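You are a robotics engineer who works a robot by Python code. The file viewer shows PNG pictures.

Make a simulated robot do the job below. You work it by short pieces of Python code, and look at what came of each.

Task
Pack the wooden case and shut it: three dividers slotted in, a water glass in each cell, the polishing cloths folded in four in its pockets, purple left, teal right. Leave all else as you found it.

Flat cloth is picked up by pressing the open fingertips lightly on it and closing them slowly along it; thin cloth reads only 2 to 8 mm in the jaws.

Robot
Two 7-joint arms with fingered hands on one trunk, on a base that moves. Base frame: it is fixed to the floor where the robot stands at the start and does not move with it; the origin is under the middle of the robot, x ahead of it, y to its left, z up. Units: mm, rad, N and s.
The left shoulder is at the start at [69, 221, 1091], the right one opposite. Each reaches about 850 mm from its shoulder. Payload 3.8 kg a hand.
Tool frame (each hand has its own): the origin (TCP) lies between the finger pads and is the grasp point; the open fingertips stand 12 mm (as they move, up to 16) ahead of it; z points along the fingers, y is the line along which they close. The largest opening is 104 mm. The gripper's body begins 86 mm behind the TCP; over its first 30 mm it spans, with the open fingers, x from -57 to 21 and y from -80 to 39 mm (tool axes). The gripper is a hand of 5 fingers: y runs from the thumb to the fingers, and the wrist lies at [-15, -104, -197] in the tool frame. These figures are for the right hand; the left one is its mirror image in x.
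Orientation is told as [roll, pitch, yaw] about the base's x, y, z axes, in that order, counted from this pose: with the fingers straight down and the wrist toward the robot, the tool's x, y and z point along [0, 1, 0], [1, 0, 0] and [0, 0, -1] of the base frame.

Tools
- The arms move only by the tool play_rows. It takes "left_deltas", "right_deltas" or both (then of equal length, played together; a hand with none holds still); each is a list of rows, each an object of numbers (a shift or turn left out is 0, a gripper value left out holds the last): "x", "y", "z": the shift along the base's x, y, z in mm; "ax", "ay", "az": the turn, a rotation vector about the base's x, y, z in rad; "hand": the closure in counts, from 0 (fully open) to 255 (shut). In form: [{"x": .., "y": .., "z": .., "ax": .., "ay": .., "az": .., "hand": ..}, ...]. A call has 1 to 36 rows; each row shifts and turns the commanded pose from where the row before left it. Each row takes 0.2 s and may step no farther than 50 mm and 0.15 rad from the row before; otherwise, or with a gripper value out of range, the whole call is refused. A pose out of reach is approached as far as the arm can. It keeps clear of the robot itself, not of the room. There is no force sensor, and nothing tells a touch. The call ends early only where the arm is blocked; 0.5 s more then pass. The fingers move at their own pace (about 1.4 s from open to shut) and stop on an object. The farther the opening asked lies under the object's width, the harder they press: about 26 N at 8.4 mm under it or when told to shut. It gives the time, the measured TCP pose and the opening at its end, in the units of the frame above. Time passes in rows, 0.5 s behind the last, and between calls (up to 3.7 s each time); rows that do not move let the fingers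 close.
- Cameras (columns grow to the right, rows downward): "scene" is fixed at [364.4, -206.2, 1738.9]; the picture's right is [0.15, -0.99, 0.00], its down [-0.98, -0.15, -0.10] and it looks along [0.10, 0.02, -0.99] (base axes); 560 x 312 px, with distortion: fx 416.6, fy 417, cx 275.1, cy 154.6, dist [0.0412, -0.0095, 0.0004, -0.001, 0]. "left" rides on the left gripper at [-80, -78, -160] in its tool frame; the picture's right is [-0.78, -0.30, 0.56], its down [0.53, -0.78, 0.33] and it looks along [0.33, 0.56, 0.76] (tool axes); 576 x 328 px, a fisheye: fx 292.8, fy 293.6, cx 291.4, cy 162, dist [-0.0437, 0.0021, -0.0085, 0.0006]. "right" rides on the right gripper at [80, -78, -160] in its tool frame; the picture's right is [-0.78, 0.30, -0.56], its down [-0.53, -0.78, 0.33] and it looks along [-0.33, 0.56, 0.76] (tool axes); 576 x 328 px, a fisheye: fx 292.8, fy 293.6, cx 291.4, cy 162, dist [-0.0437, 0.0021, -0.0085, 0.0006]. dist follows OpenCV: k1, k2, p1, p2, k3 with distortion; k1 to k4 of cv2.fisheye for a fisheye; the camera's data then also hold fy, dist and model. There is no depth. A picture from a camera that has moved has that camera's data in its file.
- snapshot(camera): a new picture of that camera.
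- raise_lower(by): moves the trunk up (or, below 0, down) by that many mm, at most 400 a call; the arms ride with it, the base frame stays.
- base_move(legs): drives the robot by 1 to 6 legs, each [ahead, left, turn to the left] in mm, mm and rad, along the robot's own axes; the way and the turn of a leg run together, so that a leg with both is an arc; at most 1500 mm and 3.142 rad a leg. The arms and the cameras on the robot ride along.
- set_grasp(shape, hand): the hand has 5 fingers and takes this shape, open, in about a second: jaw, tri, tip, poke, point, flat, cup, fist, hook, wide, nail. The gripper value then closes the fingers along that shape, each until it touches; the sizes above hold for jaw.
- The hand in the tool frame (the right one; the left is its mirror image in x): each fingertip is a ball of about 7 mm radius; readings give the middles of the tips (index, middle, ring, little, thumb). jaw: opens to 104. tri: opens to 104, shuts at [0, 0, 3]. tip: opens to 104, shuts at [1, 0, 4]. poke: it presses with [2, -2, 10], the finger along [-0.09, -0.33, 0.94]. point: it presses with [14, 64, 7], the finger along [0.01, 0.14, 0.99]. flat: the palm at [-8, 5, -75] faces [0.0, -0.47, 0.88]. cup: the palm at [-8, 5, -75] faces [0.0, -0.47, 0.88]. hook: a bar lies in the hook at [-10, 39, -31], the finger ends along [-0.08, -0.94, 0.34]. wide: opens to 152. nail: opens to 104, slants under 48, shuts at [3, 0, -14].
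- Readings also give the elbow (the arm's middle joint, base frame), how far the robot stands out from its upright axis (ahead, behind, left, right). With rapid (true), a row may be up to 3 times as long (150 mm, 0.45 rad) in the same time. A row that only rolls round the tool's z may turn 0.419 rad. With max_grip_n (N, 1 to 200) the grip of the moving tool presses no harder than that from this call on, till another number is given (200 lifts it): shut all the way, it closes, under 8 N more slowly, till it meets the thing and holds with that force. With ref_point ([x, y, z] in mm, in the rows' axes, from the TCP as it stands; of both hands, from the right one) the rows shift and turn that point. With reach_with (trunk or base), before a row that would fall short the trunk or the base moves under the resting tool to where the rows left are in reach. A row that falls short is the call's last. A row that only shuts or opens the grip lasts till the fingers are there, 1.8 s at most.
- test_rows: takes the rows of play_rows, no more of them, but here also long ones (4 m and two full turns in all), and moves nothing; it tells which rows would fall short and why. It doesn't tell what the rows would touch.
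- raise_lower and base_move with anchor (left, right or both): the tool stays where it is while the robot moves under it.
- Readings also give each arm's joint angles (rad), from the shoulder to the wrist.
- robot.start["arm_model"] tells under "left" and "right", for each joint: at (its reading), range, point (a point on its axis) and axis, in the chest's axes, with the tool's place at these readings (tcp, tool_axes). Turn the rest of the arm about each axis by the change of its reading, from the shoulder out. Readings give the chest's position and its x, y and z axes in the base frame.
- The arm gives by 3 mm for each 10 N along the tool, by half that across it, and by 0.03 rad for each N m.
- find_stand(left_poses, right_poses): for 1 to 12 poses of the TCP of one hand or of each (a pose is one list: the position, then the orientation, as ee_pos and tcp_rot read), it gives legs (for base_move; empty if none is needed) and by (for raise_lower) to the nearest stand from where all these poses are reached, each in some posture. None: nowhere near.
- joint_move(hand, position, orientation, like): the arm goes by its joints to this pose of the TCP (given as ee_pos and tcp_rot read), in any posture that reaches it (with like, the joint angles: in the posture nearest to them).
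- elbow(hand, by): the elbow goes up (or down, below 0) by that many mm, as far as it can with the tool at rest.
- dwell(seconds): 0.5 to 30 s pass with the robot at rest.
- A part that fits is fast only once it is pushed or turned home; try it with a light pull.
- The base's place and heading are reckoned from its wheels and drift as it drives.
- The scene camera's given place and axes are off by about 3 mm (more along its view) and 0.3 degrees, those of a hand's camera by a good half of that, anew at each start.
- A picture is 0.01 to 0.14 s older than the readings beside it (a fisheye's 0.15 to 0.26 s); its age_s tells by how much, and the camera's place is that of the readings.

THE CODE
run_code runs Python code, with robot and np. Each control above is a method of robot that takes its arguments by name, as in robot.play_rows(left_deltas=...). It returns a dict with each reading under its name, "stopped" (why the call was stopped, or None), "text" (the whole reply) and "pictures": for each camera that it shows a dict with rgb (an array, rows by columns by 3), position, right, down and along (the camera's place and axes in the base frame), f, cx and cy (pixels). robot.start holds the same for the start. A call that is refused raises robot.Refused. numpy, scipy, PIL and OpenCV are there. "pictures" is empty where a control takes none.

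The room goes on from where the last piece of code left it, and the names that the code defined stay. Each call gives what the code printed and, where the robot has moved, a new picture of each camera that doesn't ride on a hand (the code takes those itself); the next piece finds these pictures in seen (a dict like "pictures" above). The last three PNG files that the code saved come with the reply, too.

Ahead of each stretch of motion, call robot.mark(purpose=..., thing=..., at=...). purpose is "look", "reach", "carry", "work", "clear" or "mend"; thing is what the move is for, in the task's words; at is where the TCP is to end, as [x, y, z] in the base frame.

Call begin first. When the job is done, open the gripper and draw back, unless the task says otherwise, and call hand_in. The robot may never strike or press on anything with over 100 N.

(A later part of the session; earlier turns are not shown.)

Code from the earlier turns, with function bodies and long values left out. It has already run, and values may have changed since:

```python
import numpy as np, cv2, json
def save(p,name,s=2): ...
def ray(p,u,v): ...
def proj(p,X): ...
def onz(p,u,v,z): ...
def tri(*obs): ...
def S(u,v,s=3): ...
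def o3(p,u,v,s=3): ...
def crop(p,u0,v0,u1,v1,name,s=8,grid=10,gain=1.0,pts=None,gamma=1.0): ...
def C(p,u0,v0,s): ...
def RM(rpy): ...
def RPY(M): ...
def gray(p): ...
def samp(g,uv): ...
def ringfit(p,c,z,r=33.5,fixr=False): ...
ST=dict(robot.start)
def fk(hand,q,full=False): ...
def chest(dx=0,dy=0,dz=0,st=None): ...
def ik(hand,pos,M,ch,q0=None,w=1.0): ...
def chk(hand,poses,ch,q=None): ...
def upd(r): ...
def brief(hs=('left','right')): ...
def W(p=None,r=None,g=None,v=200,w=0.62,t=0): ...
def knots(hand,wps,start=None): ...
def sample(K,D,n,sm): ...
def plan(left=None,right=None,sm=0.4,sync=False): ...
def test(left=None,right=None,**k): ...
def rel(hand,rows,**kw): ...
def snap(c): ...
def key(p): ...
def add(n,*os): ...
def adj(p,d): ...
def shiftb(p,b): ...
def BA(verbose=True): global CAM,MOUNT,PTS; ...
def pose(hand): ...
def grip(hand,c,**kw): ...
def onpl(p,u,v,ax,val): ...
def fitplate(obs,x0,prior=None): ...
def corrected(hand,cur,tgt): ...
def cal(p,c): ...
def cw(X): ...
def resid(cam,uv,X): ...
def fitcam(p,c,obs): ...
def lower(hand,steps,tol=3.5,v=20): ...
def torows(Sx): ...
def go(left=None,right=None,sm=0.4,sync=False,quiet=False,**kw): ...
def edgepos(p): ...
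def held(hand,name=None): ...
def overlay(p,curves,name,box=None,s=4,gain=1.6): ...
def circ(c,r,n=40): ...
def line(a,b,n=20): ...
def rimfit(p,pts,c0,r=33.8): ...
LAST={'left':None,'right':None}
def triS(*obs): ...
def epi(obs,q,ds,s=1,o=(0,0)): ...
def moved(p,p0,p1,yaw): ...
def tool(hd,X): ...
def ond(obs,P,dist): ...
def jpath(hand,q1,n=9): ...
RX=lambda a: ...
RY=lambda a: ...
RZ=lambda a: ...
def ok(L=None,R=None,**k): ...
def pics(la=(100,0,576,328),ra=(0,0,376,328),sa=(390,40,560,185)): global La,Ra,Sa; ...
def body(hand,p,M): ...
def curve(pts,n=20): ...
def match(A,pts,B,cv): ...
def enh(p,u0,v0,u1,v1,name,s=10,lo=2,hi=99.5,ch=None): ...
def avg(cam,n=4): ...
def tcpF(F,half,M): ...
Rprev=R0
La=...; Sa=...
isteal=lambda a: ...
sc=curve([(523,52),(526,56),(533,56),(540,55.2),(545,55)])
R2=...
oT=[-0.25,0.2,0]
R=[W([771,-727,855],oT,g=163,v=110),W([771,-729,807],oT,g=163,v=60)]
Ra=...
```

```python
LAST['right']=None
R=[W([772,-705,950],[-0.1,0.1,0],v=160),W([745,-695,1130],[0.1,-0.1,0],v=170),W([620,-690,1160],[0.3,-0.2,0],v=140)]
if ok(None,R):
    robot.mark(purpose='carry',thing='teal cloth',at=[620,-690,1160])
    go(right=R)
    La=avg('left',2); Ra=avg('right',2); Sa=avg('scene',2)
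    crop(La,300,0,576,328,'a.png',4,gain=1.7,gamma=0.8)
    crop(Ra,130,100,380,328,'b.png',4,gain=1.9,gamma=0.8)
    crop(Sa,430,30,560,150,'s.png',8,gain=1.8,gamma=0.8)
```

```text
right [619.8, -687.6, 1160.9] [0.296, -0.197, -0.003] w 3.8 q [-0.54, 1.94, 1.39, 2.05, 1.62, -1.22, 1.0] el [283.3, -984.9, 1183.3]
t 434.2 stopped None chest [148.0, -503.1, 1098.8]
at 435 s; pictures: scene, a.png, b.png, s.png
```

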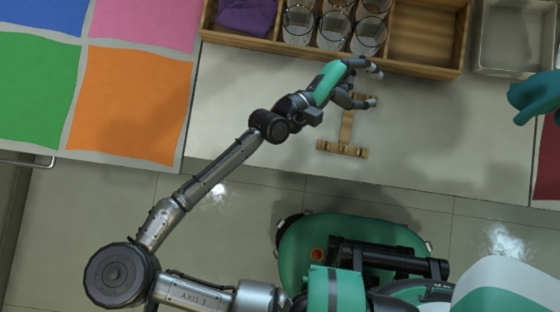

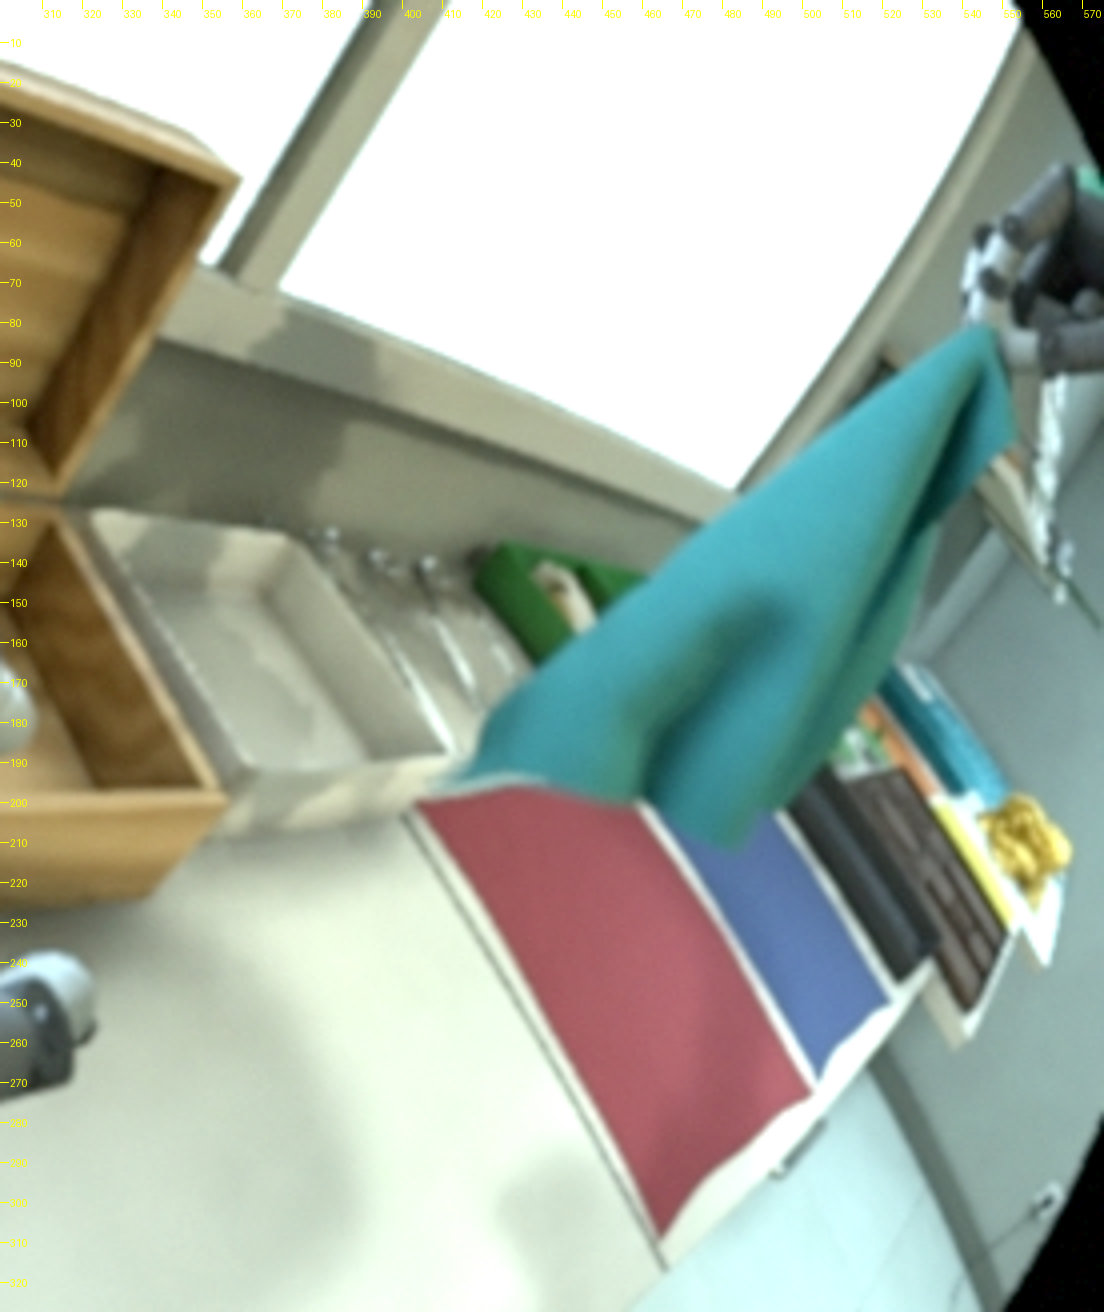

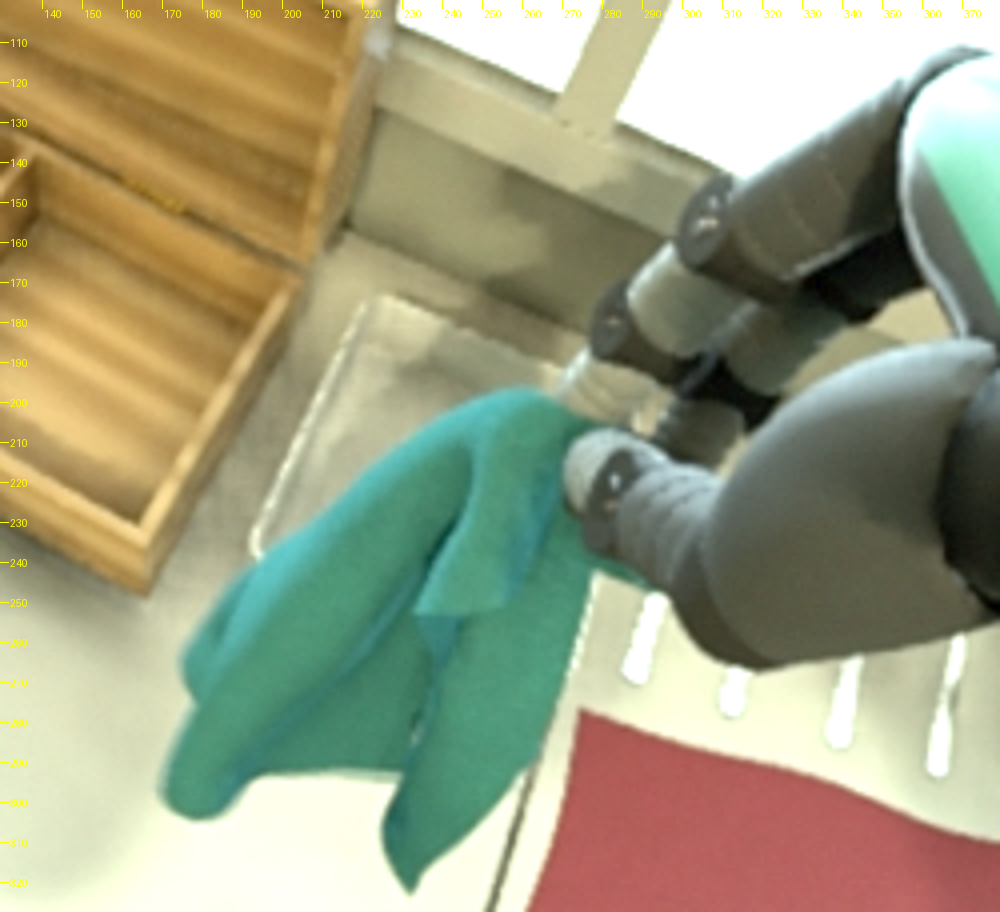

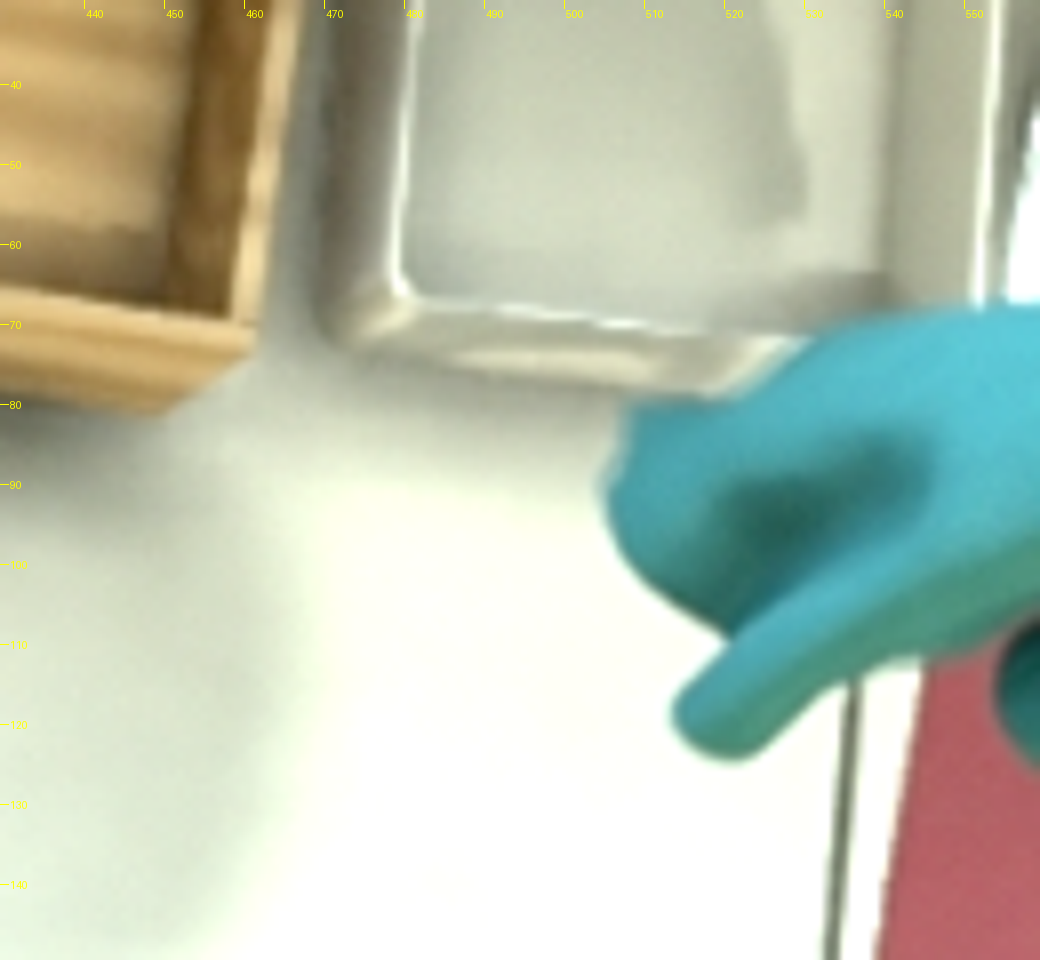

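```python
pics(None,None,None)
crop(La,395,50,576,230,'a.png',6,gain=1.7,gamma=0.8)
crop(Ra,155,180,310,328,'b.png',7,gain=1.9,gamma=0.8)
crop(Sa,490,55,560,140,'s.png',10,gain=1.8,gamma=0.8)
print(La['position'],Ra['position'])
```

```text
[ 508.61275678 -246.99629205 1094.00734679] [ 509.43705286 -658.77566976 1318.97504776]
at 439 s; pictures: a.png, b.png, s.png
```

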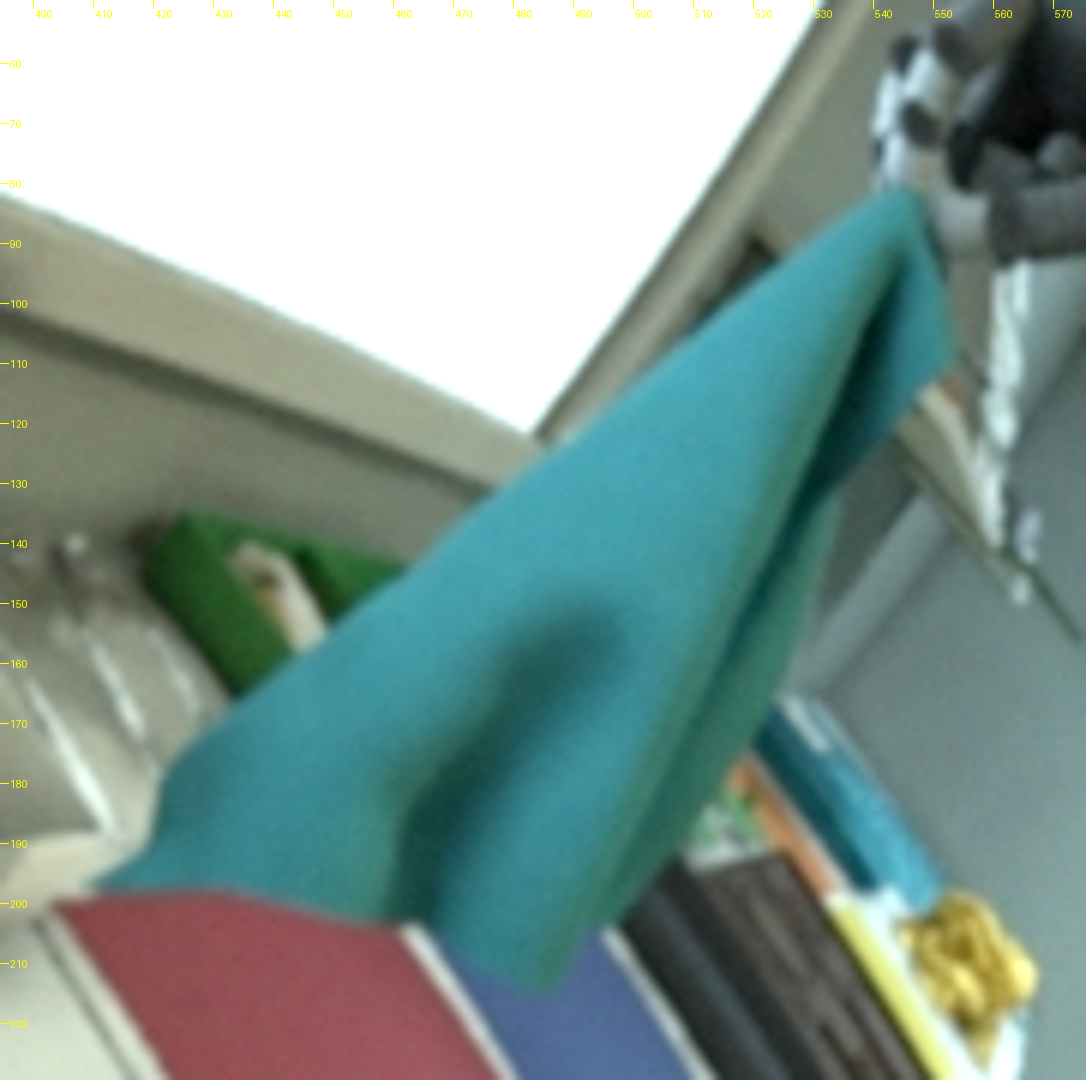

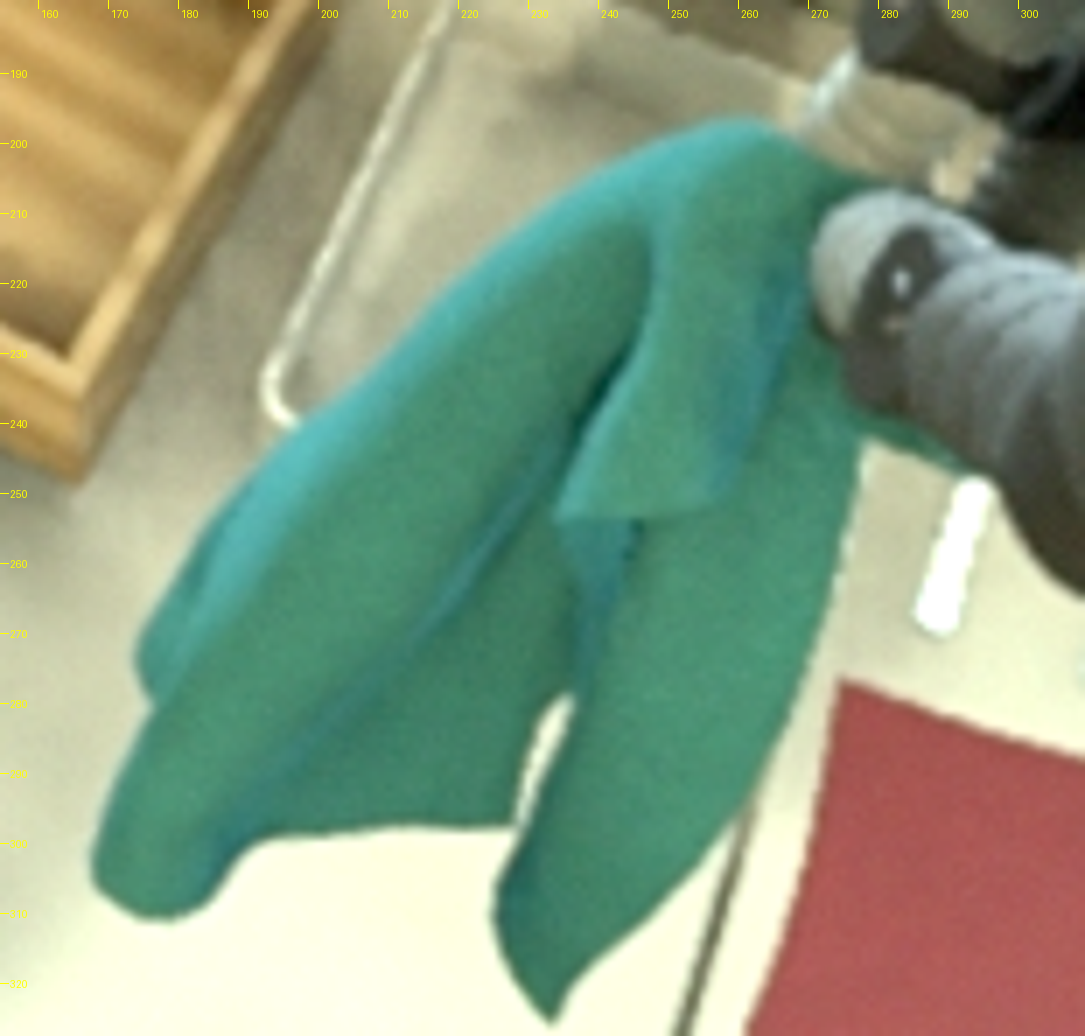

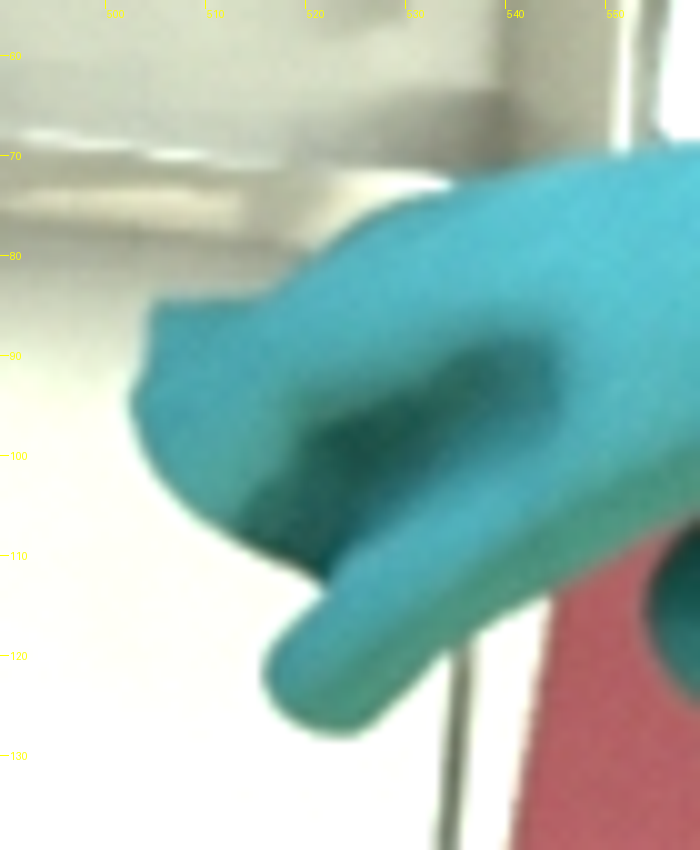

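```python
pics(None,None,None)
crop(La,395,150,500,230,'a.png',10,gain=1.7,gamma=0.8)
crop(Sa,490,60,560,135,'s.png',12,gain=1.8,gamma=0.8)
crop(Ra,155,220,280,328,'b.png',8,gain=1.9,gamma=0.8)
```

```text
at 439 s; pictures: a.png, s.png, b.png
```

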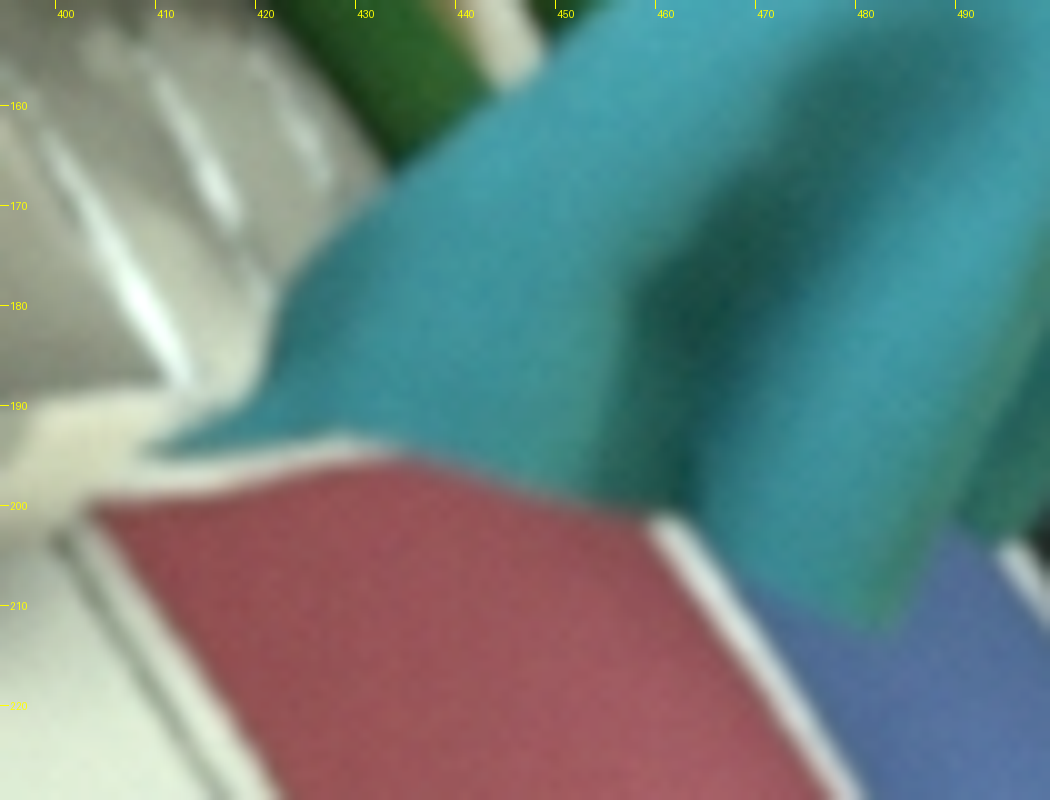

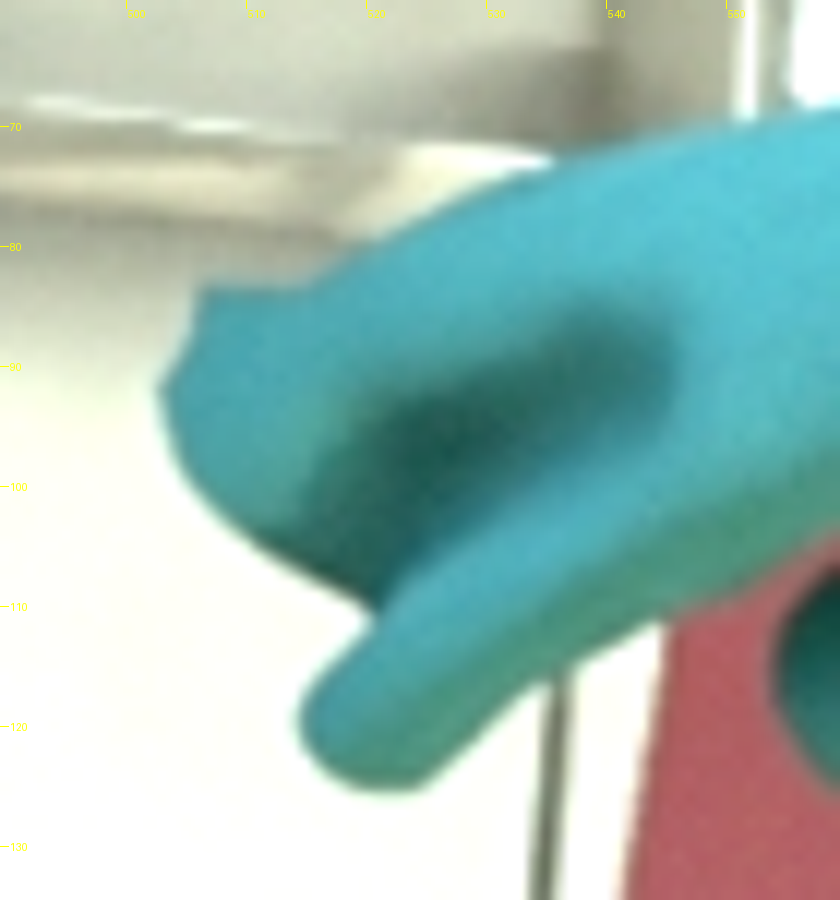

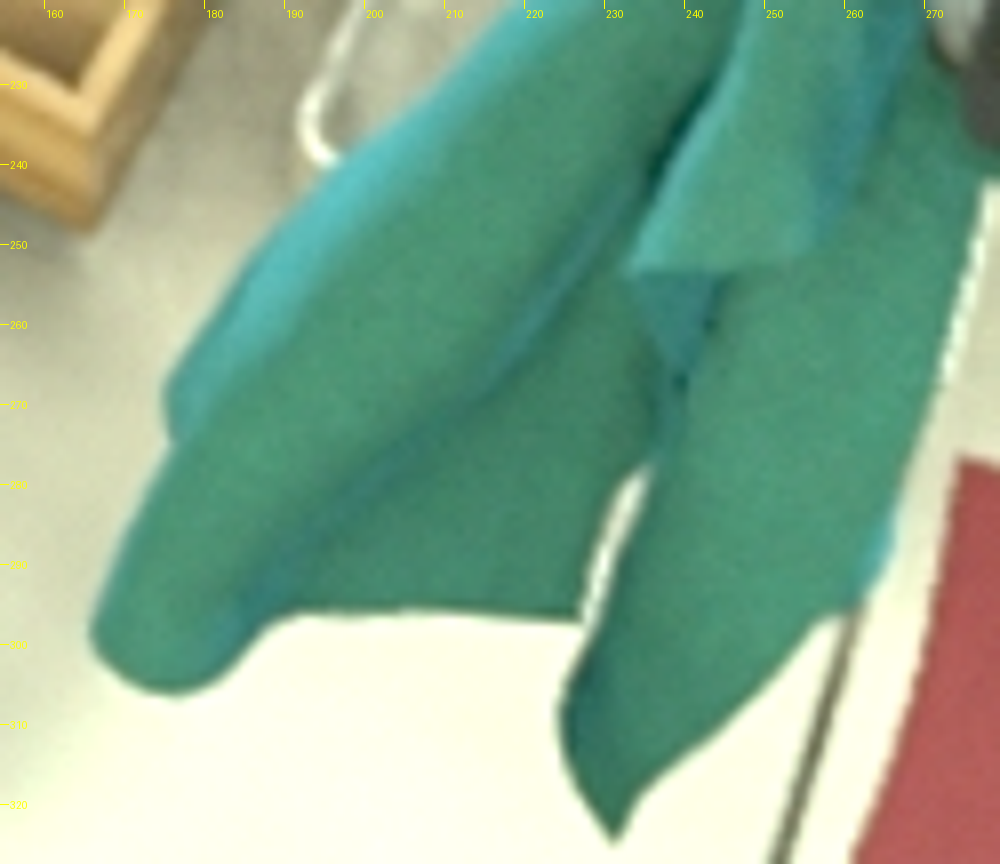

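```python
P=np.array(ST['right_ee_pos'])
print('D',triS((La,408.5,195),(Sa,506,83.5)), triS((La,408.5,195),(Sa,502.5,91.5)))
sc=curve([(506,83.5),(505,88),(502.5,91.5),(504,98),(508,103),(514,107),(521,110.5)])
E=match(La,[(420,194),(430,193),(440,196),(450,199),(460,201)],Sa,sc)
print('tube',triS((La,482,213),(Sa,519,124),(Ra,173,305)))
print('other edge',triS((La,420,189),(Sa,515,83.5)))
print('Cleft',ond((Ra,227,297.5),P,225),triS((Ra,227,297.5),(La,494,204)))
print('Cright',ond((Ra,231,325),P,205),triS((Ra,231,325),(La,494,204)))
```

```text
D (array([ 672.1, -636.3,  878.3]), [0.5, 0.5]) (array([ 659.9, -626.6,  883.7]), [8.1, 8.1])
(420, 194) [ 654. -623.  903.] 0.0 [505.  88.]
(430, 193) [ 638. -608.  925.] 0.0 [502.  92.]
(440, 196) [ 623. -606.  936.] 0.2 [504.  97.]
(450, 199) [ 611. -611.  944.] 0.2 [508. 103.]
(460, 201) [ 602. -623.  950.] 0.2 [515. 108.]
tube (array([ 568.1, -628.2,  962.9]), [1.6, 2.9, 2.0])
other edge (array([ 667.9, -644.4,  897.4]), [0.5, 0.5])
Cleft [ 613. -689.  936.] (array([ 588.1, -687. ,  972.8]), [14.8, 14.8])
Cright [ 574. -703.  962.] (array([ 574.7, -702.5,  964.8]), [1.3, 1.3])
at 439 s; pictures: none, as the robot has not moved
```

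```python
for p,d in [((231,325),205),((225,313),190),((224,305),178),((229,292),160),((236,277),135),((237,317),204),((247,309),206),((257,298),210),((263,293),212),((270,270),160)]:
    print(p,ond((Ra,*p),P,d))
# silhouette of that panel in the left picture
crop(La,470,100,560,220,'a.png',9,gain=2.2,gamma=0.8)
for rl in (-1.9,-2.1,-2.3):
    for yw in (-0.3,0,0.3):
        q,e,er,mg,el=ik('left',[595,-650,1045],RM([rl,0,yw]),chest())
        print(rl,yw,e,er,mg,q.round(2),el)
```

```text
(231, 325) [ 574. -703.  962.]
(225, 313) [ 583. -690.  974.]
(224, 305) [ 590. -685.  985.]
(229, 292) [ 603. -684. 1002.]
(236, 277) [ 614. -683. 1026.]
(237, 317) [ 587. -707.  960.]
(247, 309) [ 603. -716.  958.]
(257, 298) [ 623. -724.  954.]
(263, 293) [ 633. -730.  954.]
(270, 270) [ 646. -719. 1006.]
-1.9 -0.3 0.0 0.0 0.64 [ 0.87  0.43 -0.94  1.87  2.06 -0.16  0.57] [ 370. -182.  885.]
-1.9 0 0.0 0.0 0.48 [ 1.27  0.57 -1.45  2.03  2.26  0.56  0.55] [ 416. -147.  966.]
-1.9 0.3 0.0 0.0 0.42 [ 1.02  0.42 -1.31  2.1   2.36  0.86  0.1 ] [ 393. -188.  904.]
-2.1 -0.3 0.0 0.0 0.59 [ 0.6   0.19 -0.71  1.81  2.13 -0.32  0.35] [ 318. -246.  831.]
-2.1 0 0.0 0.0 0.57 [ 1.02  0.47 -1.3   1.94  1.87  0.54  0.82] [ 390. -175.  909.]
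-2.1 0.3 0.0 0.0 0.53 [ 0.9   0.35 -1.28  1.98  2.    0.83  0.4 ] [ 375. -209.  878.]
-2.3 -0.3 0.0 0.0 0.78 [ 1.31  0.45 -1.6   1.73  1.42  0.75  1.7 ] [ 432. -182.  964.]
-2.3 0 0.0 0.0 0.68 [ 1.07  0.39 -1.41  1.83  1.65  0.77  1.14] [ 402. -196.  911.]
-2.3 0.3 0.0 0.0 0.67 [ 0.93  0.28 -1.35  1.84  1.75  0.96  0.74] [ 382. -230.  878.]
at 439 s; pictures: a.png
```

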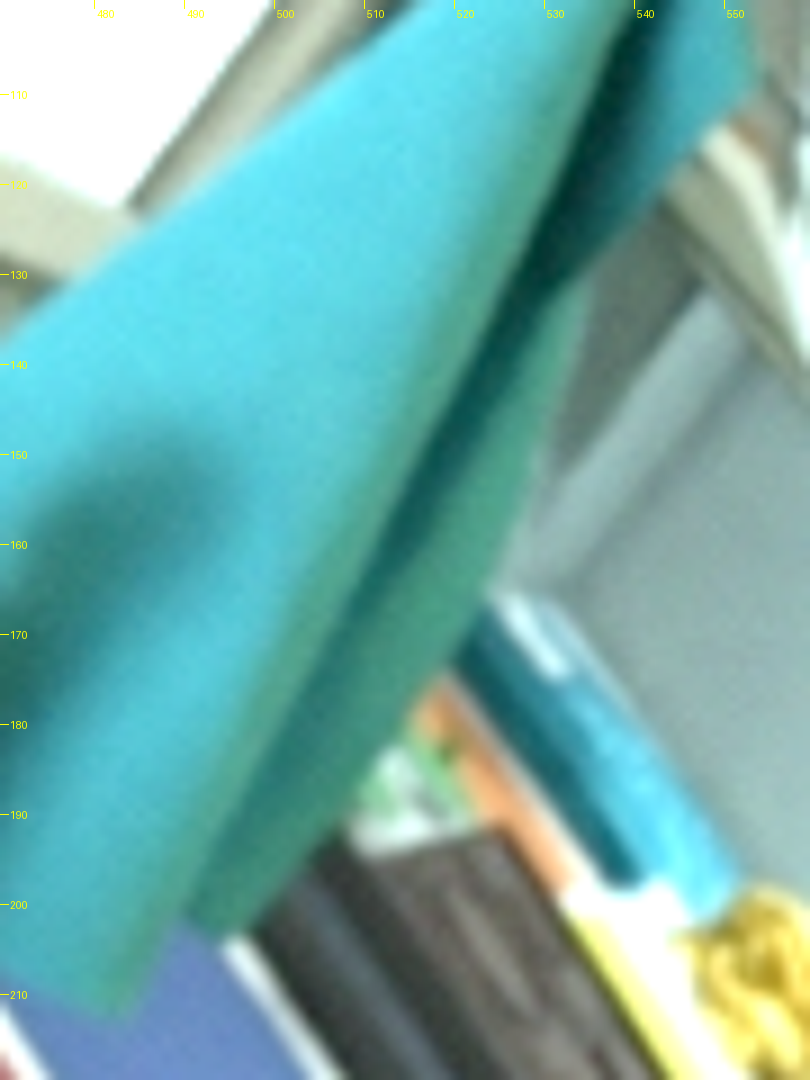

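```python
rc=curve([(231,325),(227,318),(224.5,310),(225,303),(229,292),(236,277),(240,265),(245,254)])
E=match(La,[(494,204),(502,196),(510,187),(518,175),(524,165),(529,150),(534,132)],Ra,rc)
Pn=np.array([650,-650,1230.]); yw=-0.65
rot=lambda X:(Pn+RZ(yw)@(np.array(X)-P)).round(0)
print([rot(X).tolist() for X in ([575,-703,965],[603,-716,958],[568,-628,963],[672,-636,878],[613,-689,936])])
Mr=RZ(yw)@RM([0.3,-0.2,0])
oG=[-2.15,0,0.45]; Mg=RM(oG); G=rot([575,-703,965])
pre=G-Mg[:,2]*75
print(G,pre.round(0),body('left',pre,Mg),RPY(Mr))
L=[W(pre,oG,g=165,v=170)]; R=[W(Pn,Mr,v=90,w=0.4)]
print(ok(L,R),ok(L+[W(G+Mg[:,2]*20,oG)],R))
```

```text
(494, 204) [ 576. -700.  966.] 0.0 [230. 323.]
(502, 196) [ 575. -695.  986.] 0.0 [228. 319.]
(510, 187) [ 575. -689. 1006.] 0.0 [226. 315.]
(518, 175) [ 577. -683. 1028.] 0.0 [225. 308.]
(524, 165) [ 580. -680. 1046.] 0.2 [226. 301.]
(529, 150) [ 588. -679. 1066.] 0.2 [231. 288.]
(534, 132) [ 599. -678. 1090.] 0.2 [239. 269.]
[[605.0, -635.0, 1034.0], [619.0, -662.0, 1027.0], [645.0, -571.0, 1032.0], [723.0, -641.0, 947.0], [644.0, -647.0, 1005.0]]
[ 605. -635. 1034.] [ 578. -578.  993.] {'cam': [430.0, -452.0, 972.0], 'wrist': [416.0, -483.0, 873.0], 'kn1': [586.0, -500.0, 967.0], 'kn2': [593.0, -530.0, 903.0], 'lit': [564.0, -561.0, 925.0], 'th': [487.0, -529.0, 956.0]} [ 0.3  -0.2  -0.65]
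True True
at 439 s; pictures: scene
```

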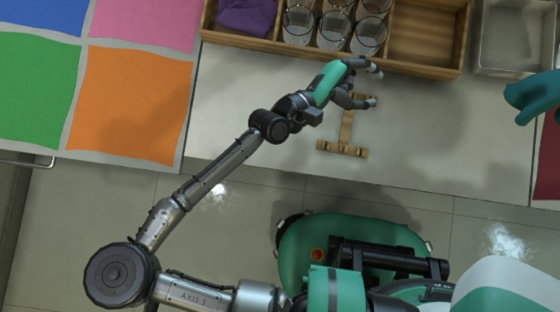

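```python
robot.mark(purpose='reach',thing='teal cloth',at=G.tolist())
L=[W([575,-470,990],[-1.65,0,0.25],g=165,v=170),W(pre,oG,g=165,v=110)]
if ok(L,R):
    go(left=L,right=R)
    pics(None,None,None)
    crop(La,200,20,520,300,'a.png',4,gain=1.7,gamma=0.8)
    crop(Sa,440,20,560,150,'s.png',8,gain=1.8,gamma=0.8)
    crop(Ra,120,170,310,328,'b.png',6,gain=1.9,gamma=0.8)
```

```text
left [575.8, -577.4, 994.1] [-2.153, -0.002, 0.451] w 36.6 q [0.49, 0.42, -1.08, 2.05, 1.6, 0.78, 0.52] el [278.3, -186.5, 824.5]
right [651.8, -650.4, 1229.0] [0.3, -0.199, -0.645] w 3.8 q [-0.43, 2.44, 1.37, 1.76, 1.46, -1.64, 1.66] el [337.7, -891.6, 1279.7]
t 442.3 stopped None chest [148.3, -503.5, 1098.1]
at 443 s; pictures: scene, a.png, s.png, b.png
```

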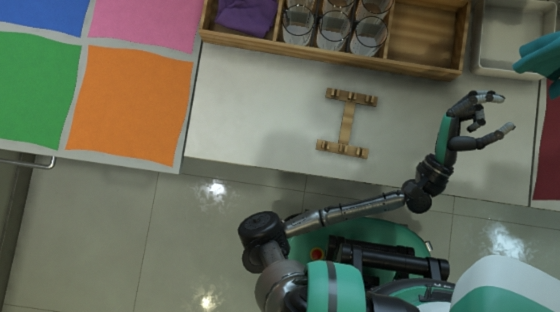

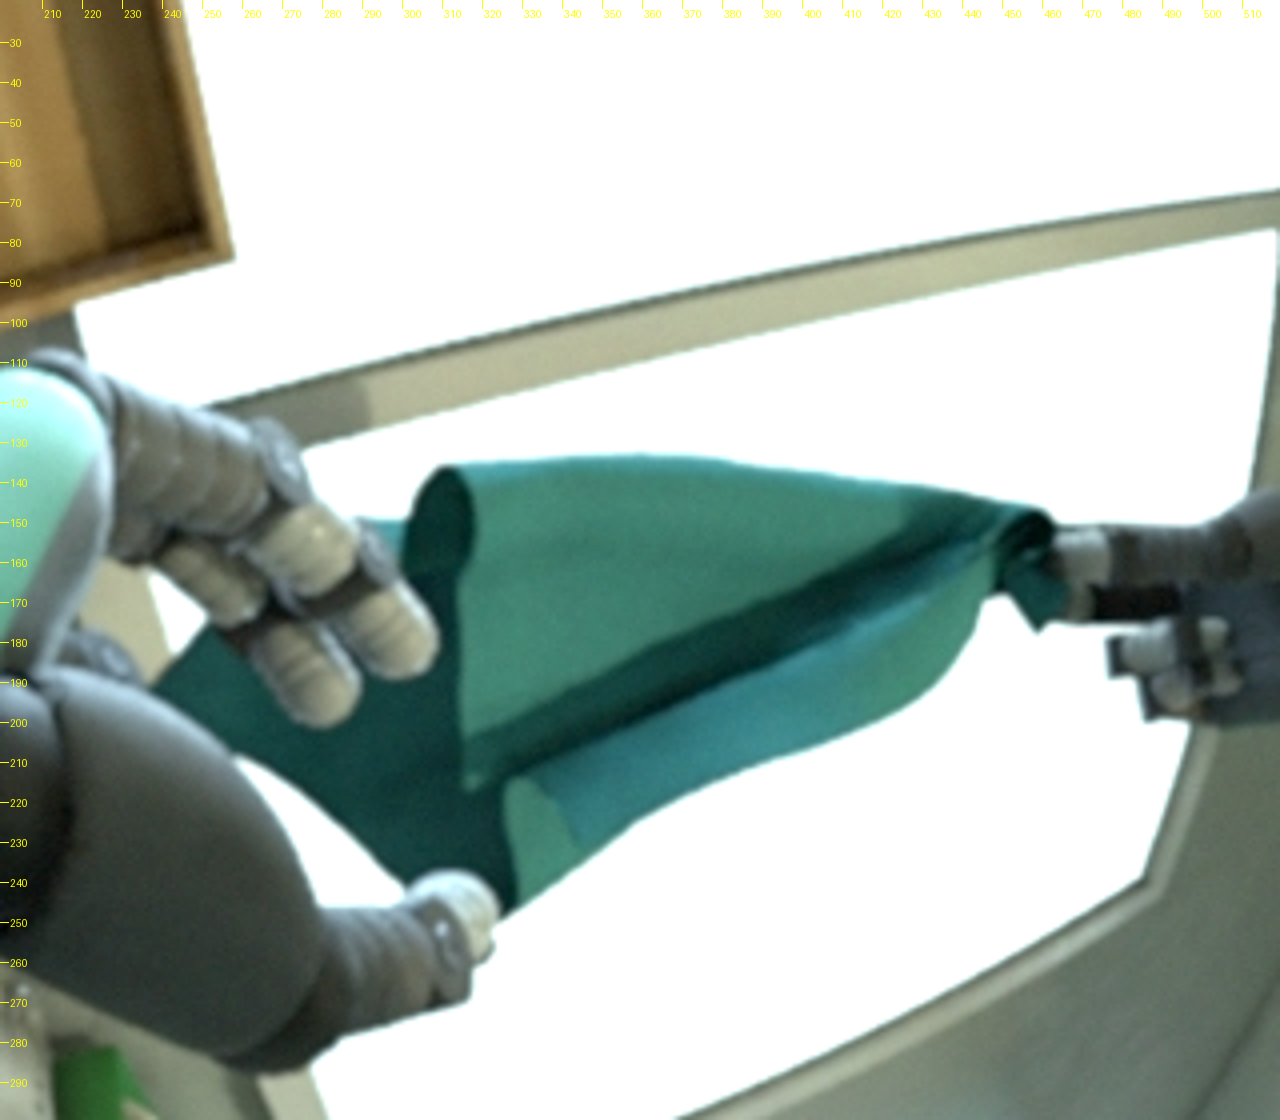

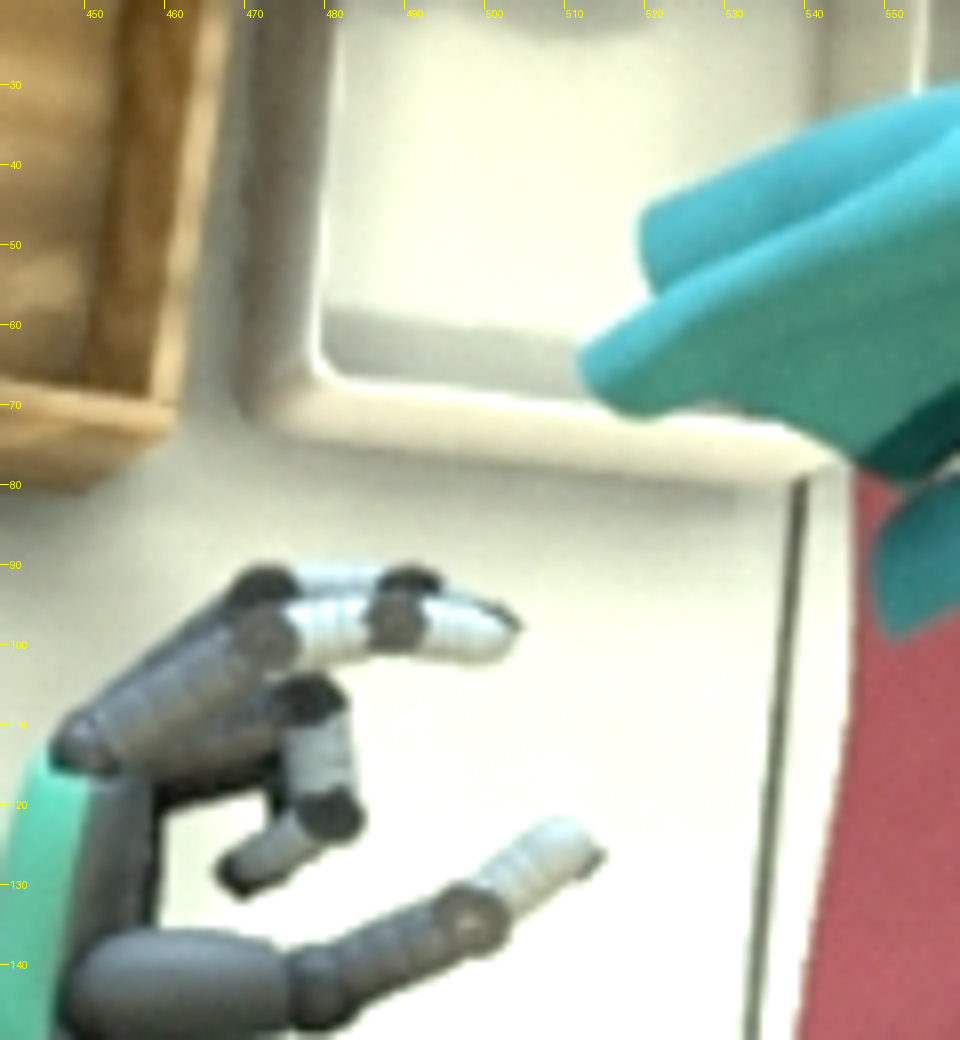

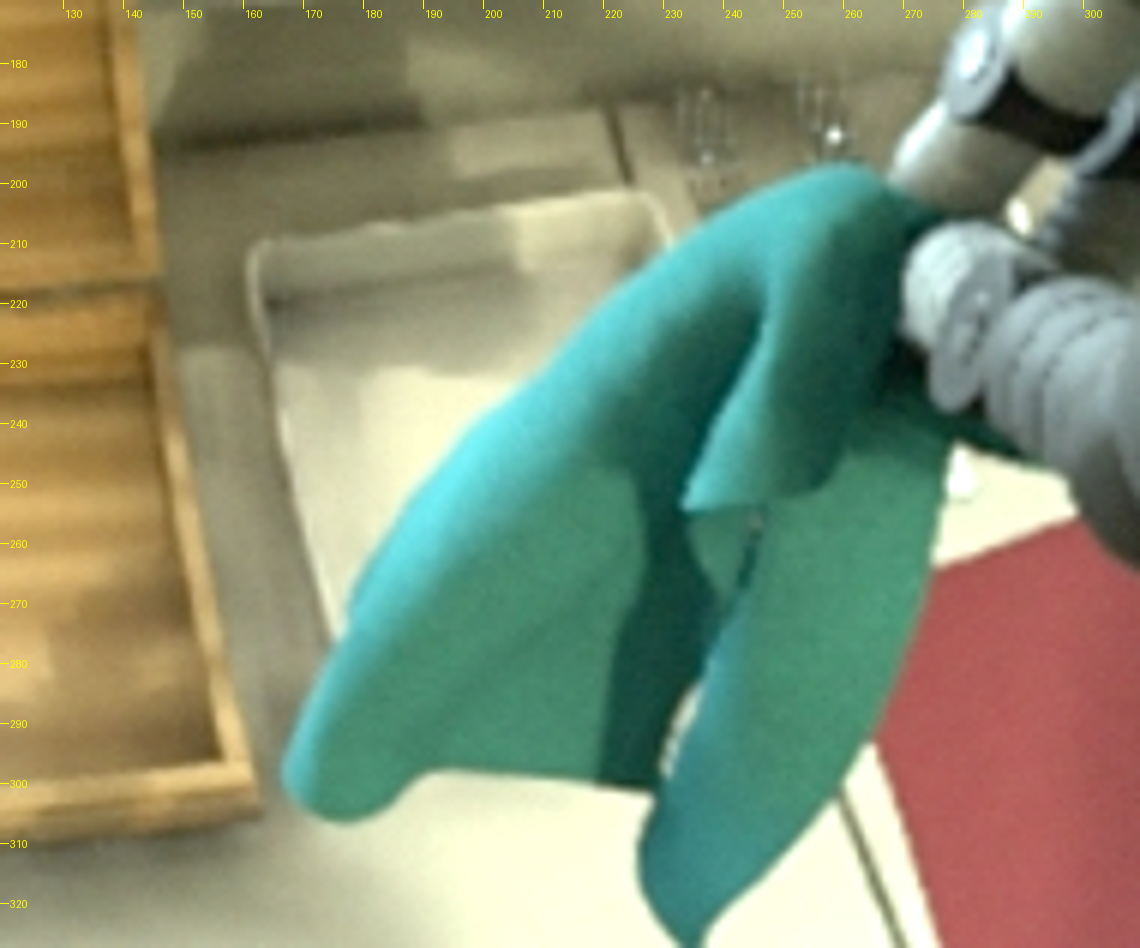

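```python
pics(None,None,None)
crop(La,290,170,410,270,'a.png',10,gain=1.9,gamma=0.8)
crop(Sa,520,60,560,110,'s.png',20,gain=1.8,gamma=0.8)
crop(Ra,200,250,290,328,'b.png',12,gain=1.9,gamma=0.8)
```

```text
at 445 s; pictures: a.png, s.png, b.png
```

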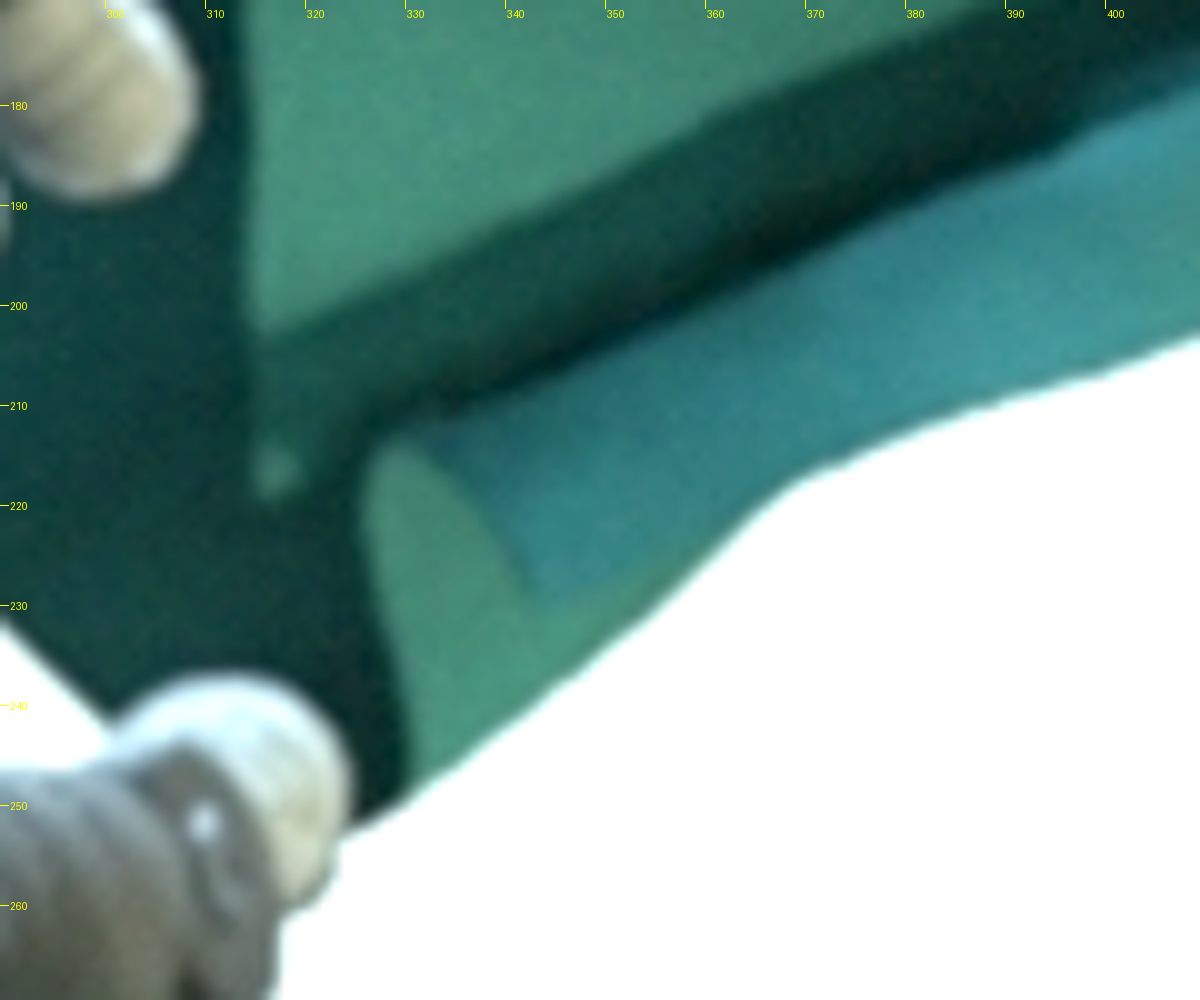

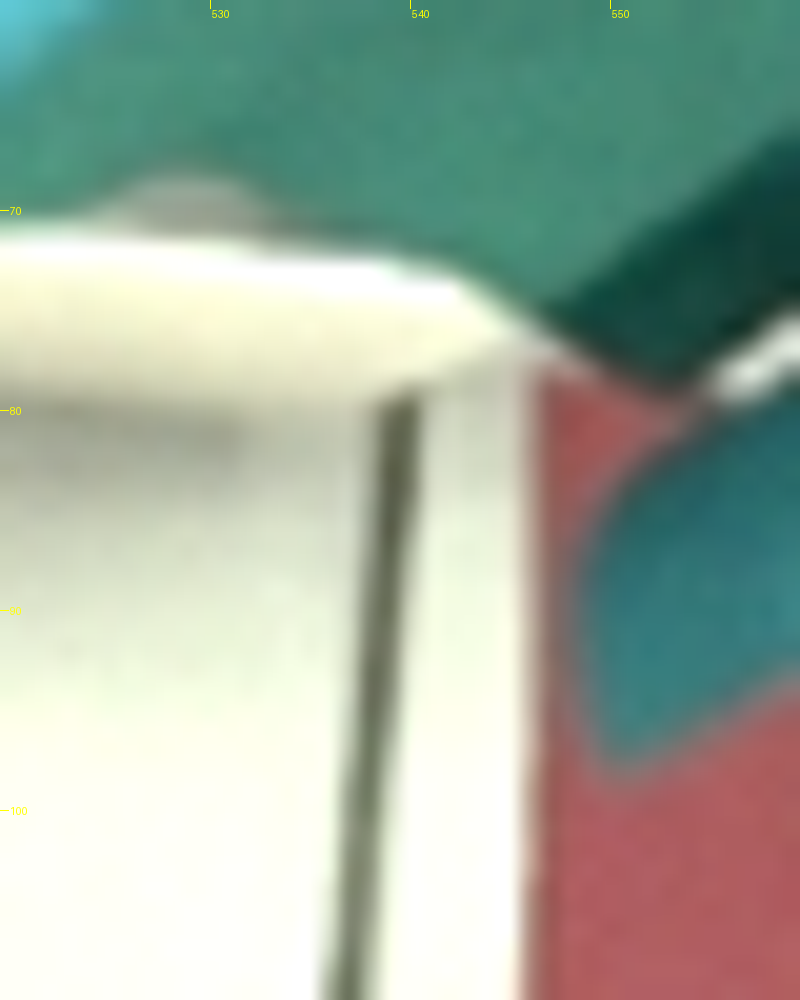

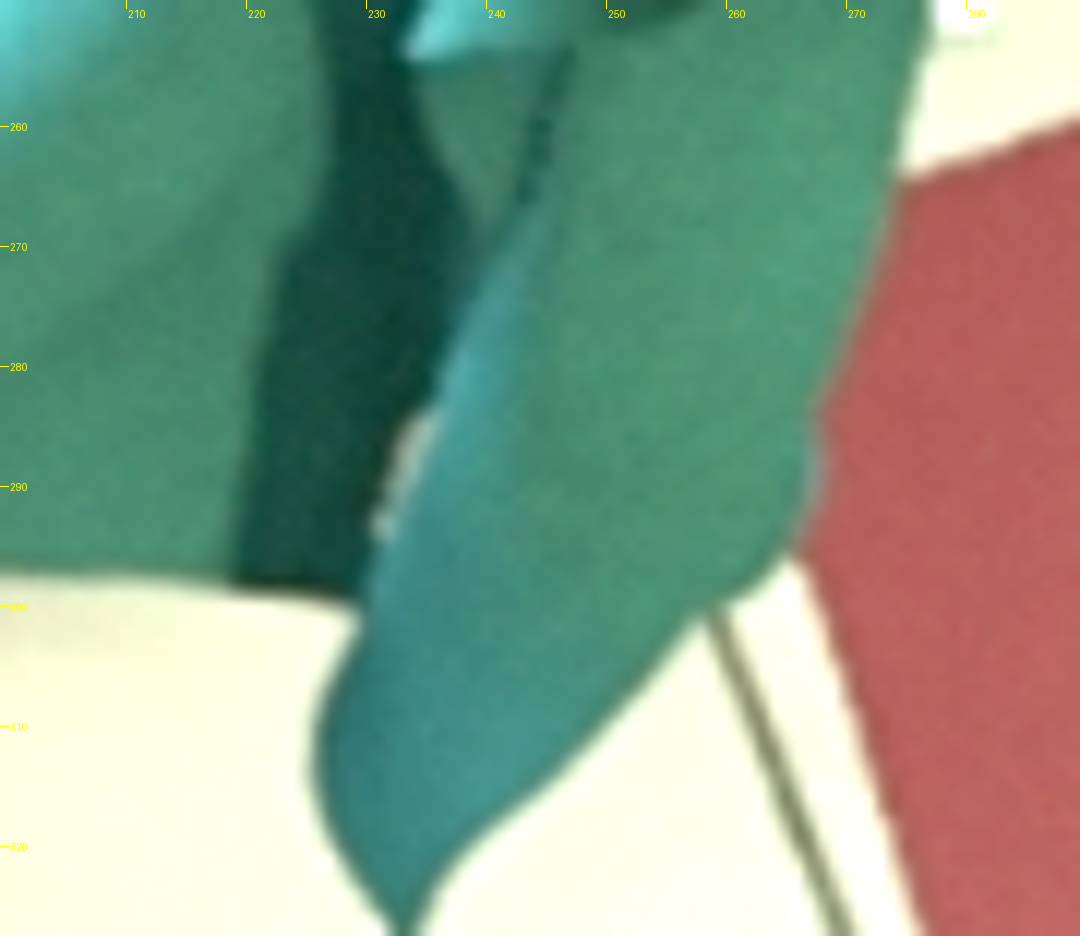

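```python
c,e=triS((La,343.5,230),(Sa,550.5,98.5),(Ra,233,329)); print('corner',c,e,tool('left',c))
sc=curve([(550.5,98.5),(549,94),(548.3,89),(550,84),(554,80.5)])
E=match(La,[(341,224),(337,218),(332,214),(328,213)],Sa,sc)
rc=curve([(233,329),(237,321),(245,314),(252,307),(258,300),(265,295)])
E2=match(La,[(350,228.5),(358,224),(368,218),(385,211)],Ra,rc)
sc2=curve([(550.5,98.5),(555,96),(560,92.5)])
E3=match(La,[(350,228.5),(358,224)],Sa,sc2)
print('Cleft',triS((La,316,219.5),(Sa,553,79.5),(Ra,230,300)))
print([tool('left',X).tolist() for X in E],[tool('left',X).tolist() for X in E2])
```

```text
corner [ 600.9 -633.9 1033.9] [1.2, 0.1, 1.2] [ 0.7 -2.  73.5]
(341, 224) [ 607. -631. 1034.] 0.0 [549.  94.]
(337, 218) [ 615. -630. 1033.] 0.2 [548.  90.]
(332, 214) [ 624. -632. 1032.] 0.0 [550.  85.]
(328, 213) [ 633. -637. 1031.] 0.8 [553.  81.]
(350, 228.5) [ 606. -639. 1042.] 0.4 [236. 323.]
(358, 224) [ 606. -637. 1050.] 1.0 [236. 323.]
(368, 218) [ 606. -635. 1060.] 2.0 [236. 323.]
(385, 211) [ 605. -632. 1077.] 0.8 [237. 322.]
(350, 228.5) [ 602. -634. 1040.] 0.0 [553.  97.]
(358, 224) [ 598. -628. 1046.] 0.0 [552.  98.]
Cleft (array([ 639.5, -645.7, 1019.2]), [0.4, 1.6, 1.4])
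[[0.7, 5.2, 73.7], [2.5, 12.5, 74.8], [6.9, 20.1, 79.0], [12.7, 25.3, 85.7]] [[-1.9, 0.7, 84.1], [-9.6, 1.2, 86.8], [-19.5, 2.0, 90.1], [-35.1, 2.3, 96.9]]
at 445 s; pictures: none, as the robot has not moved
```

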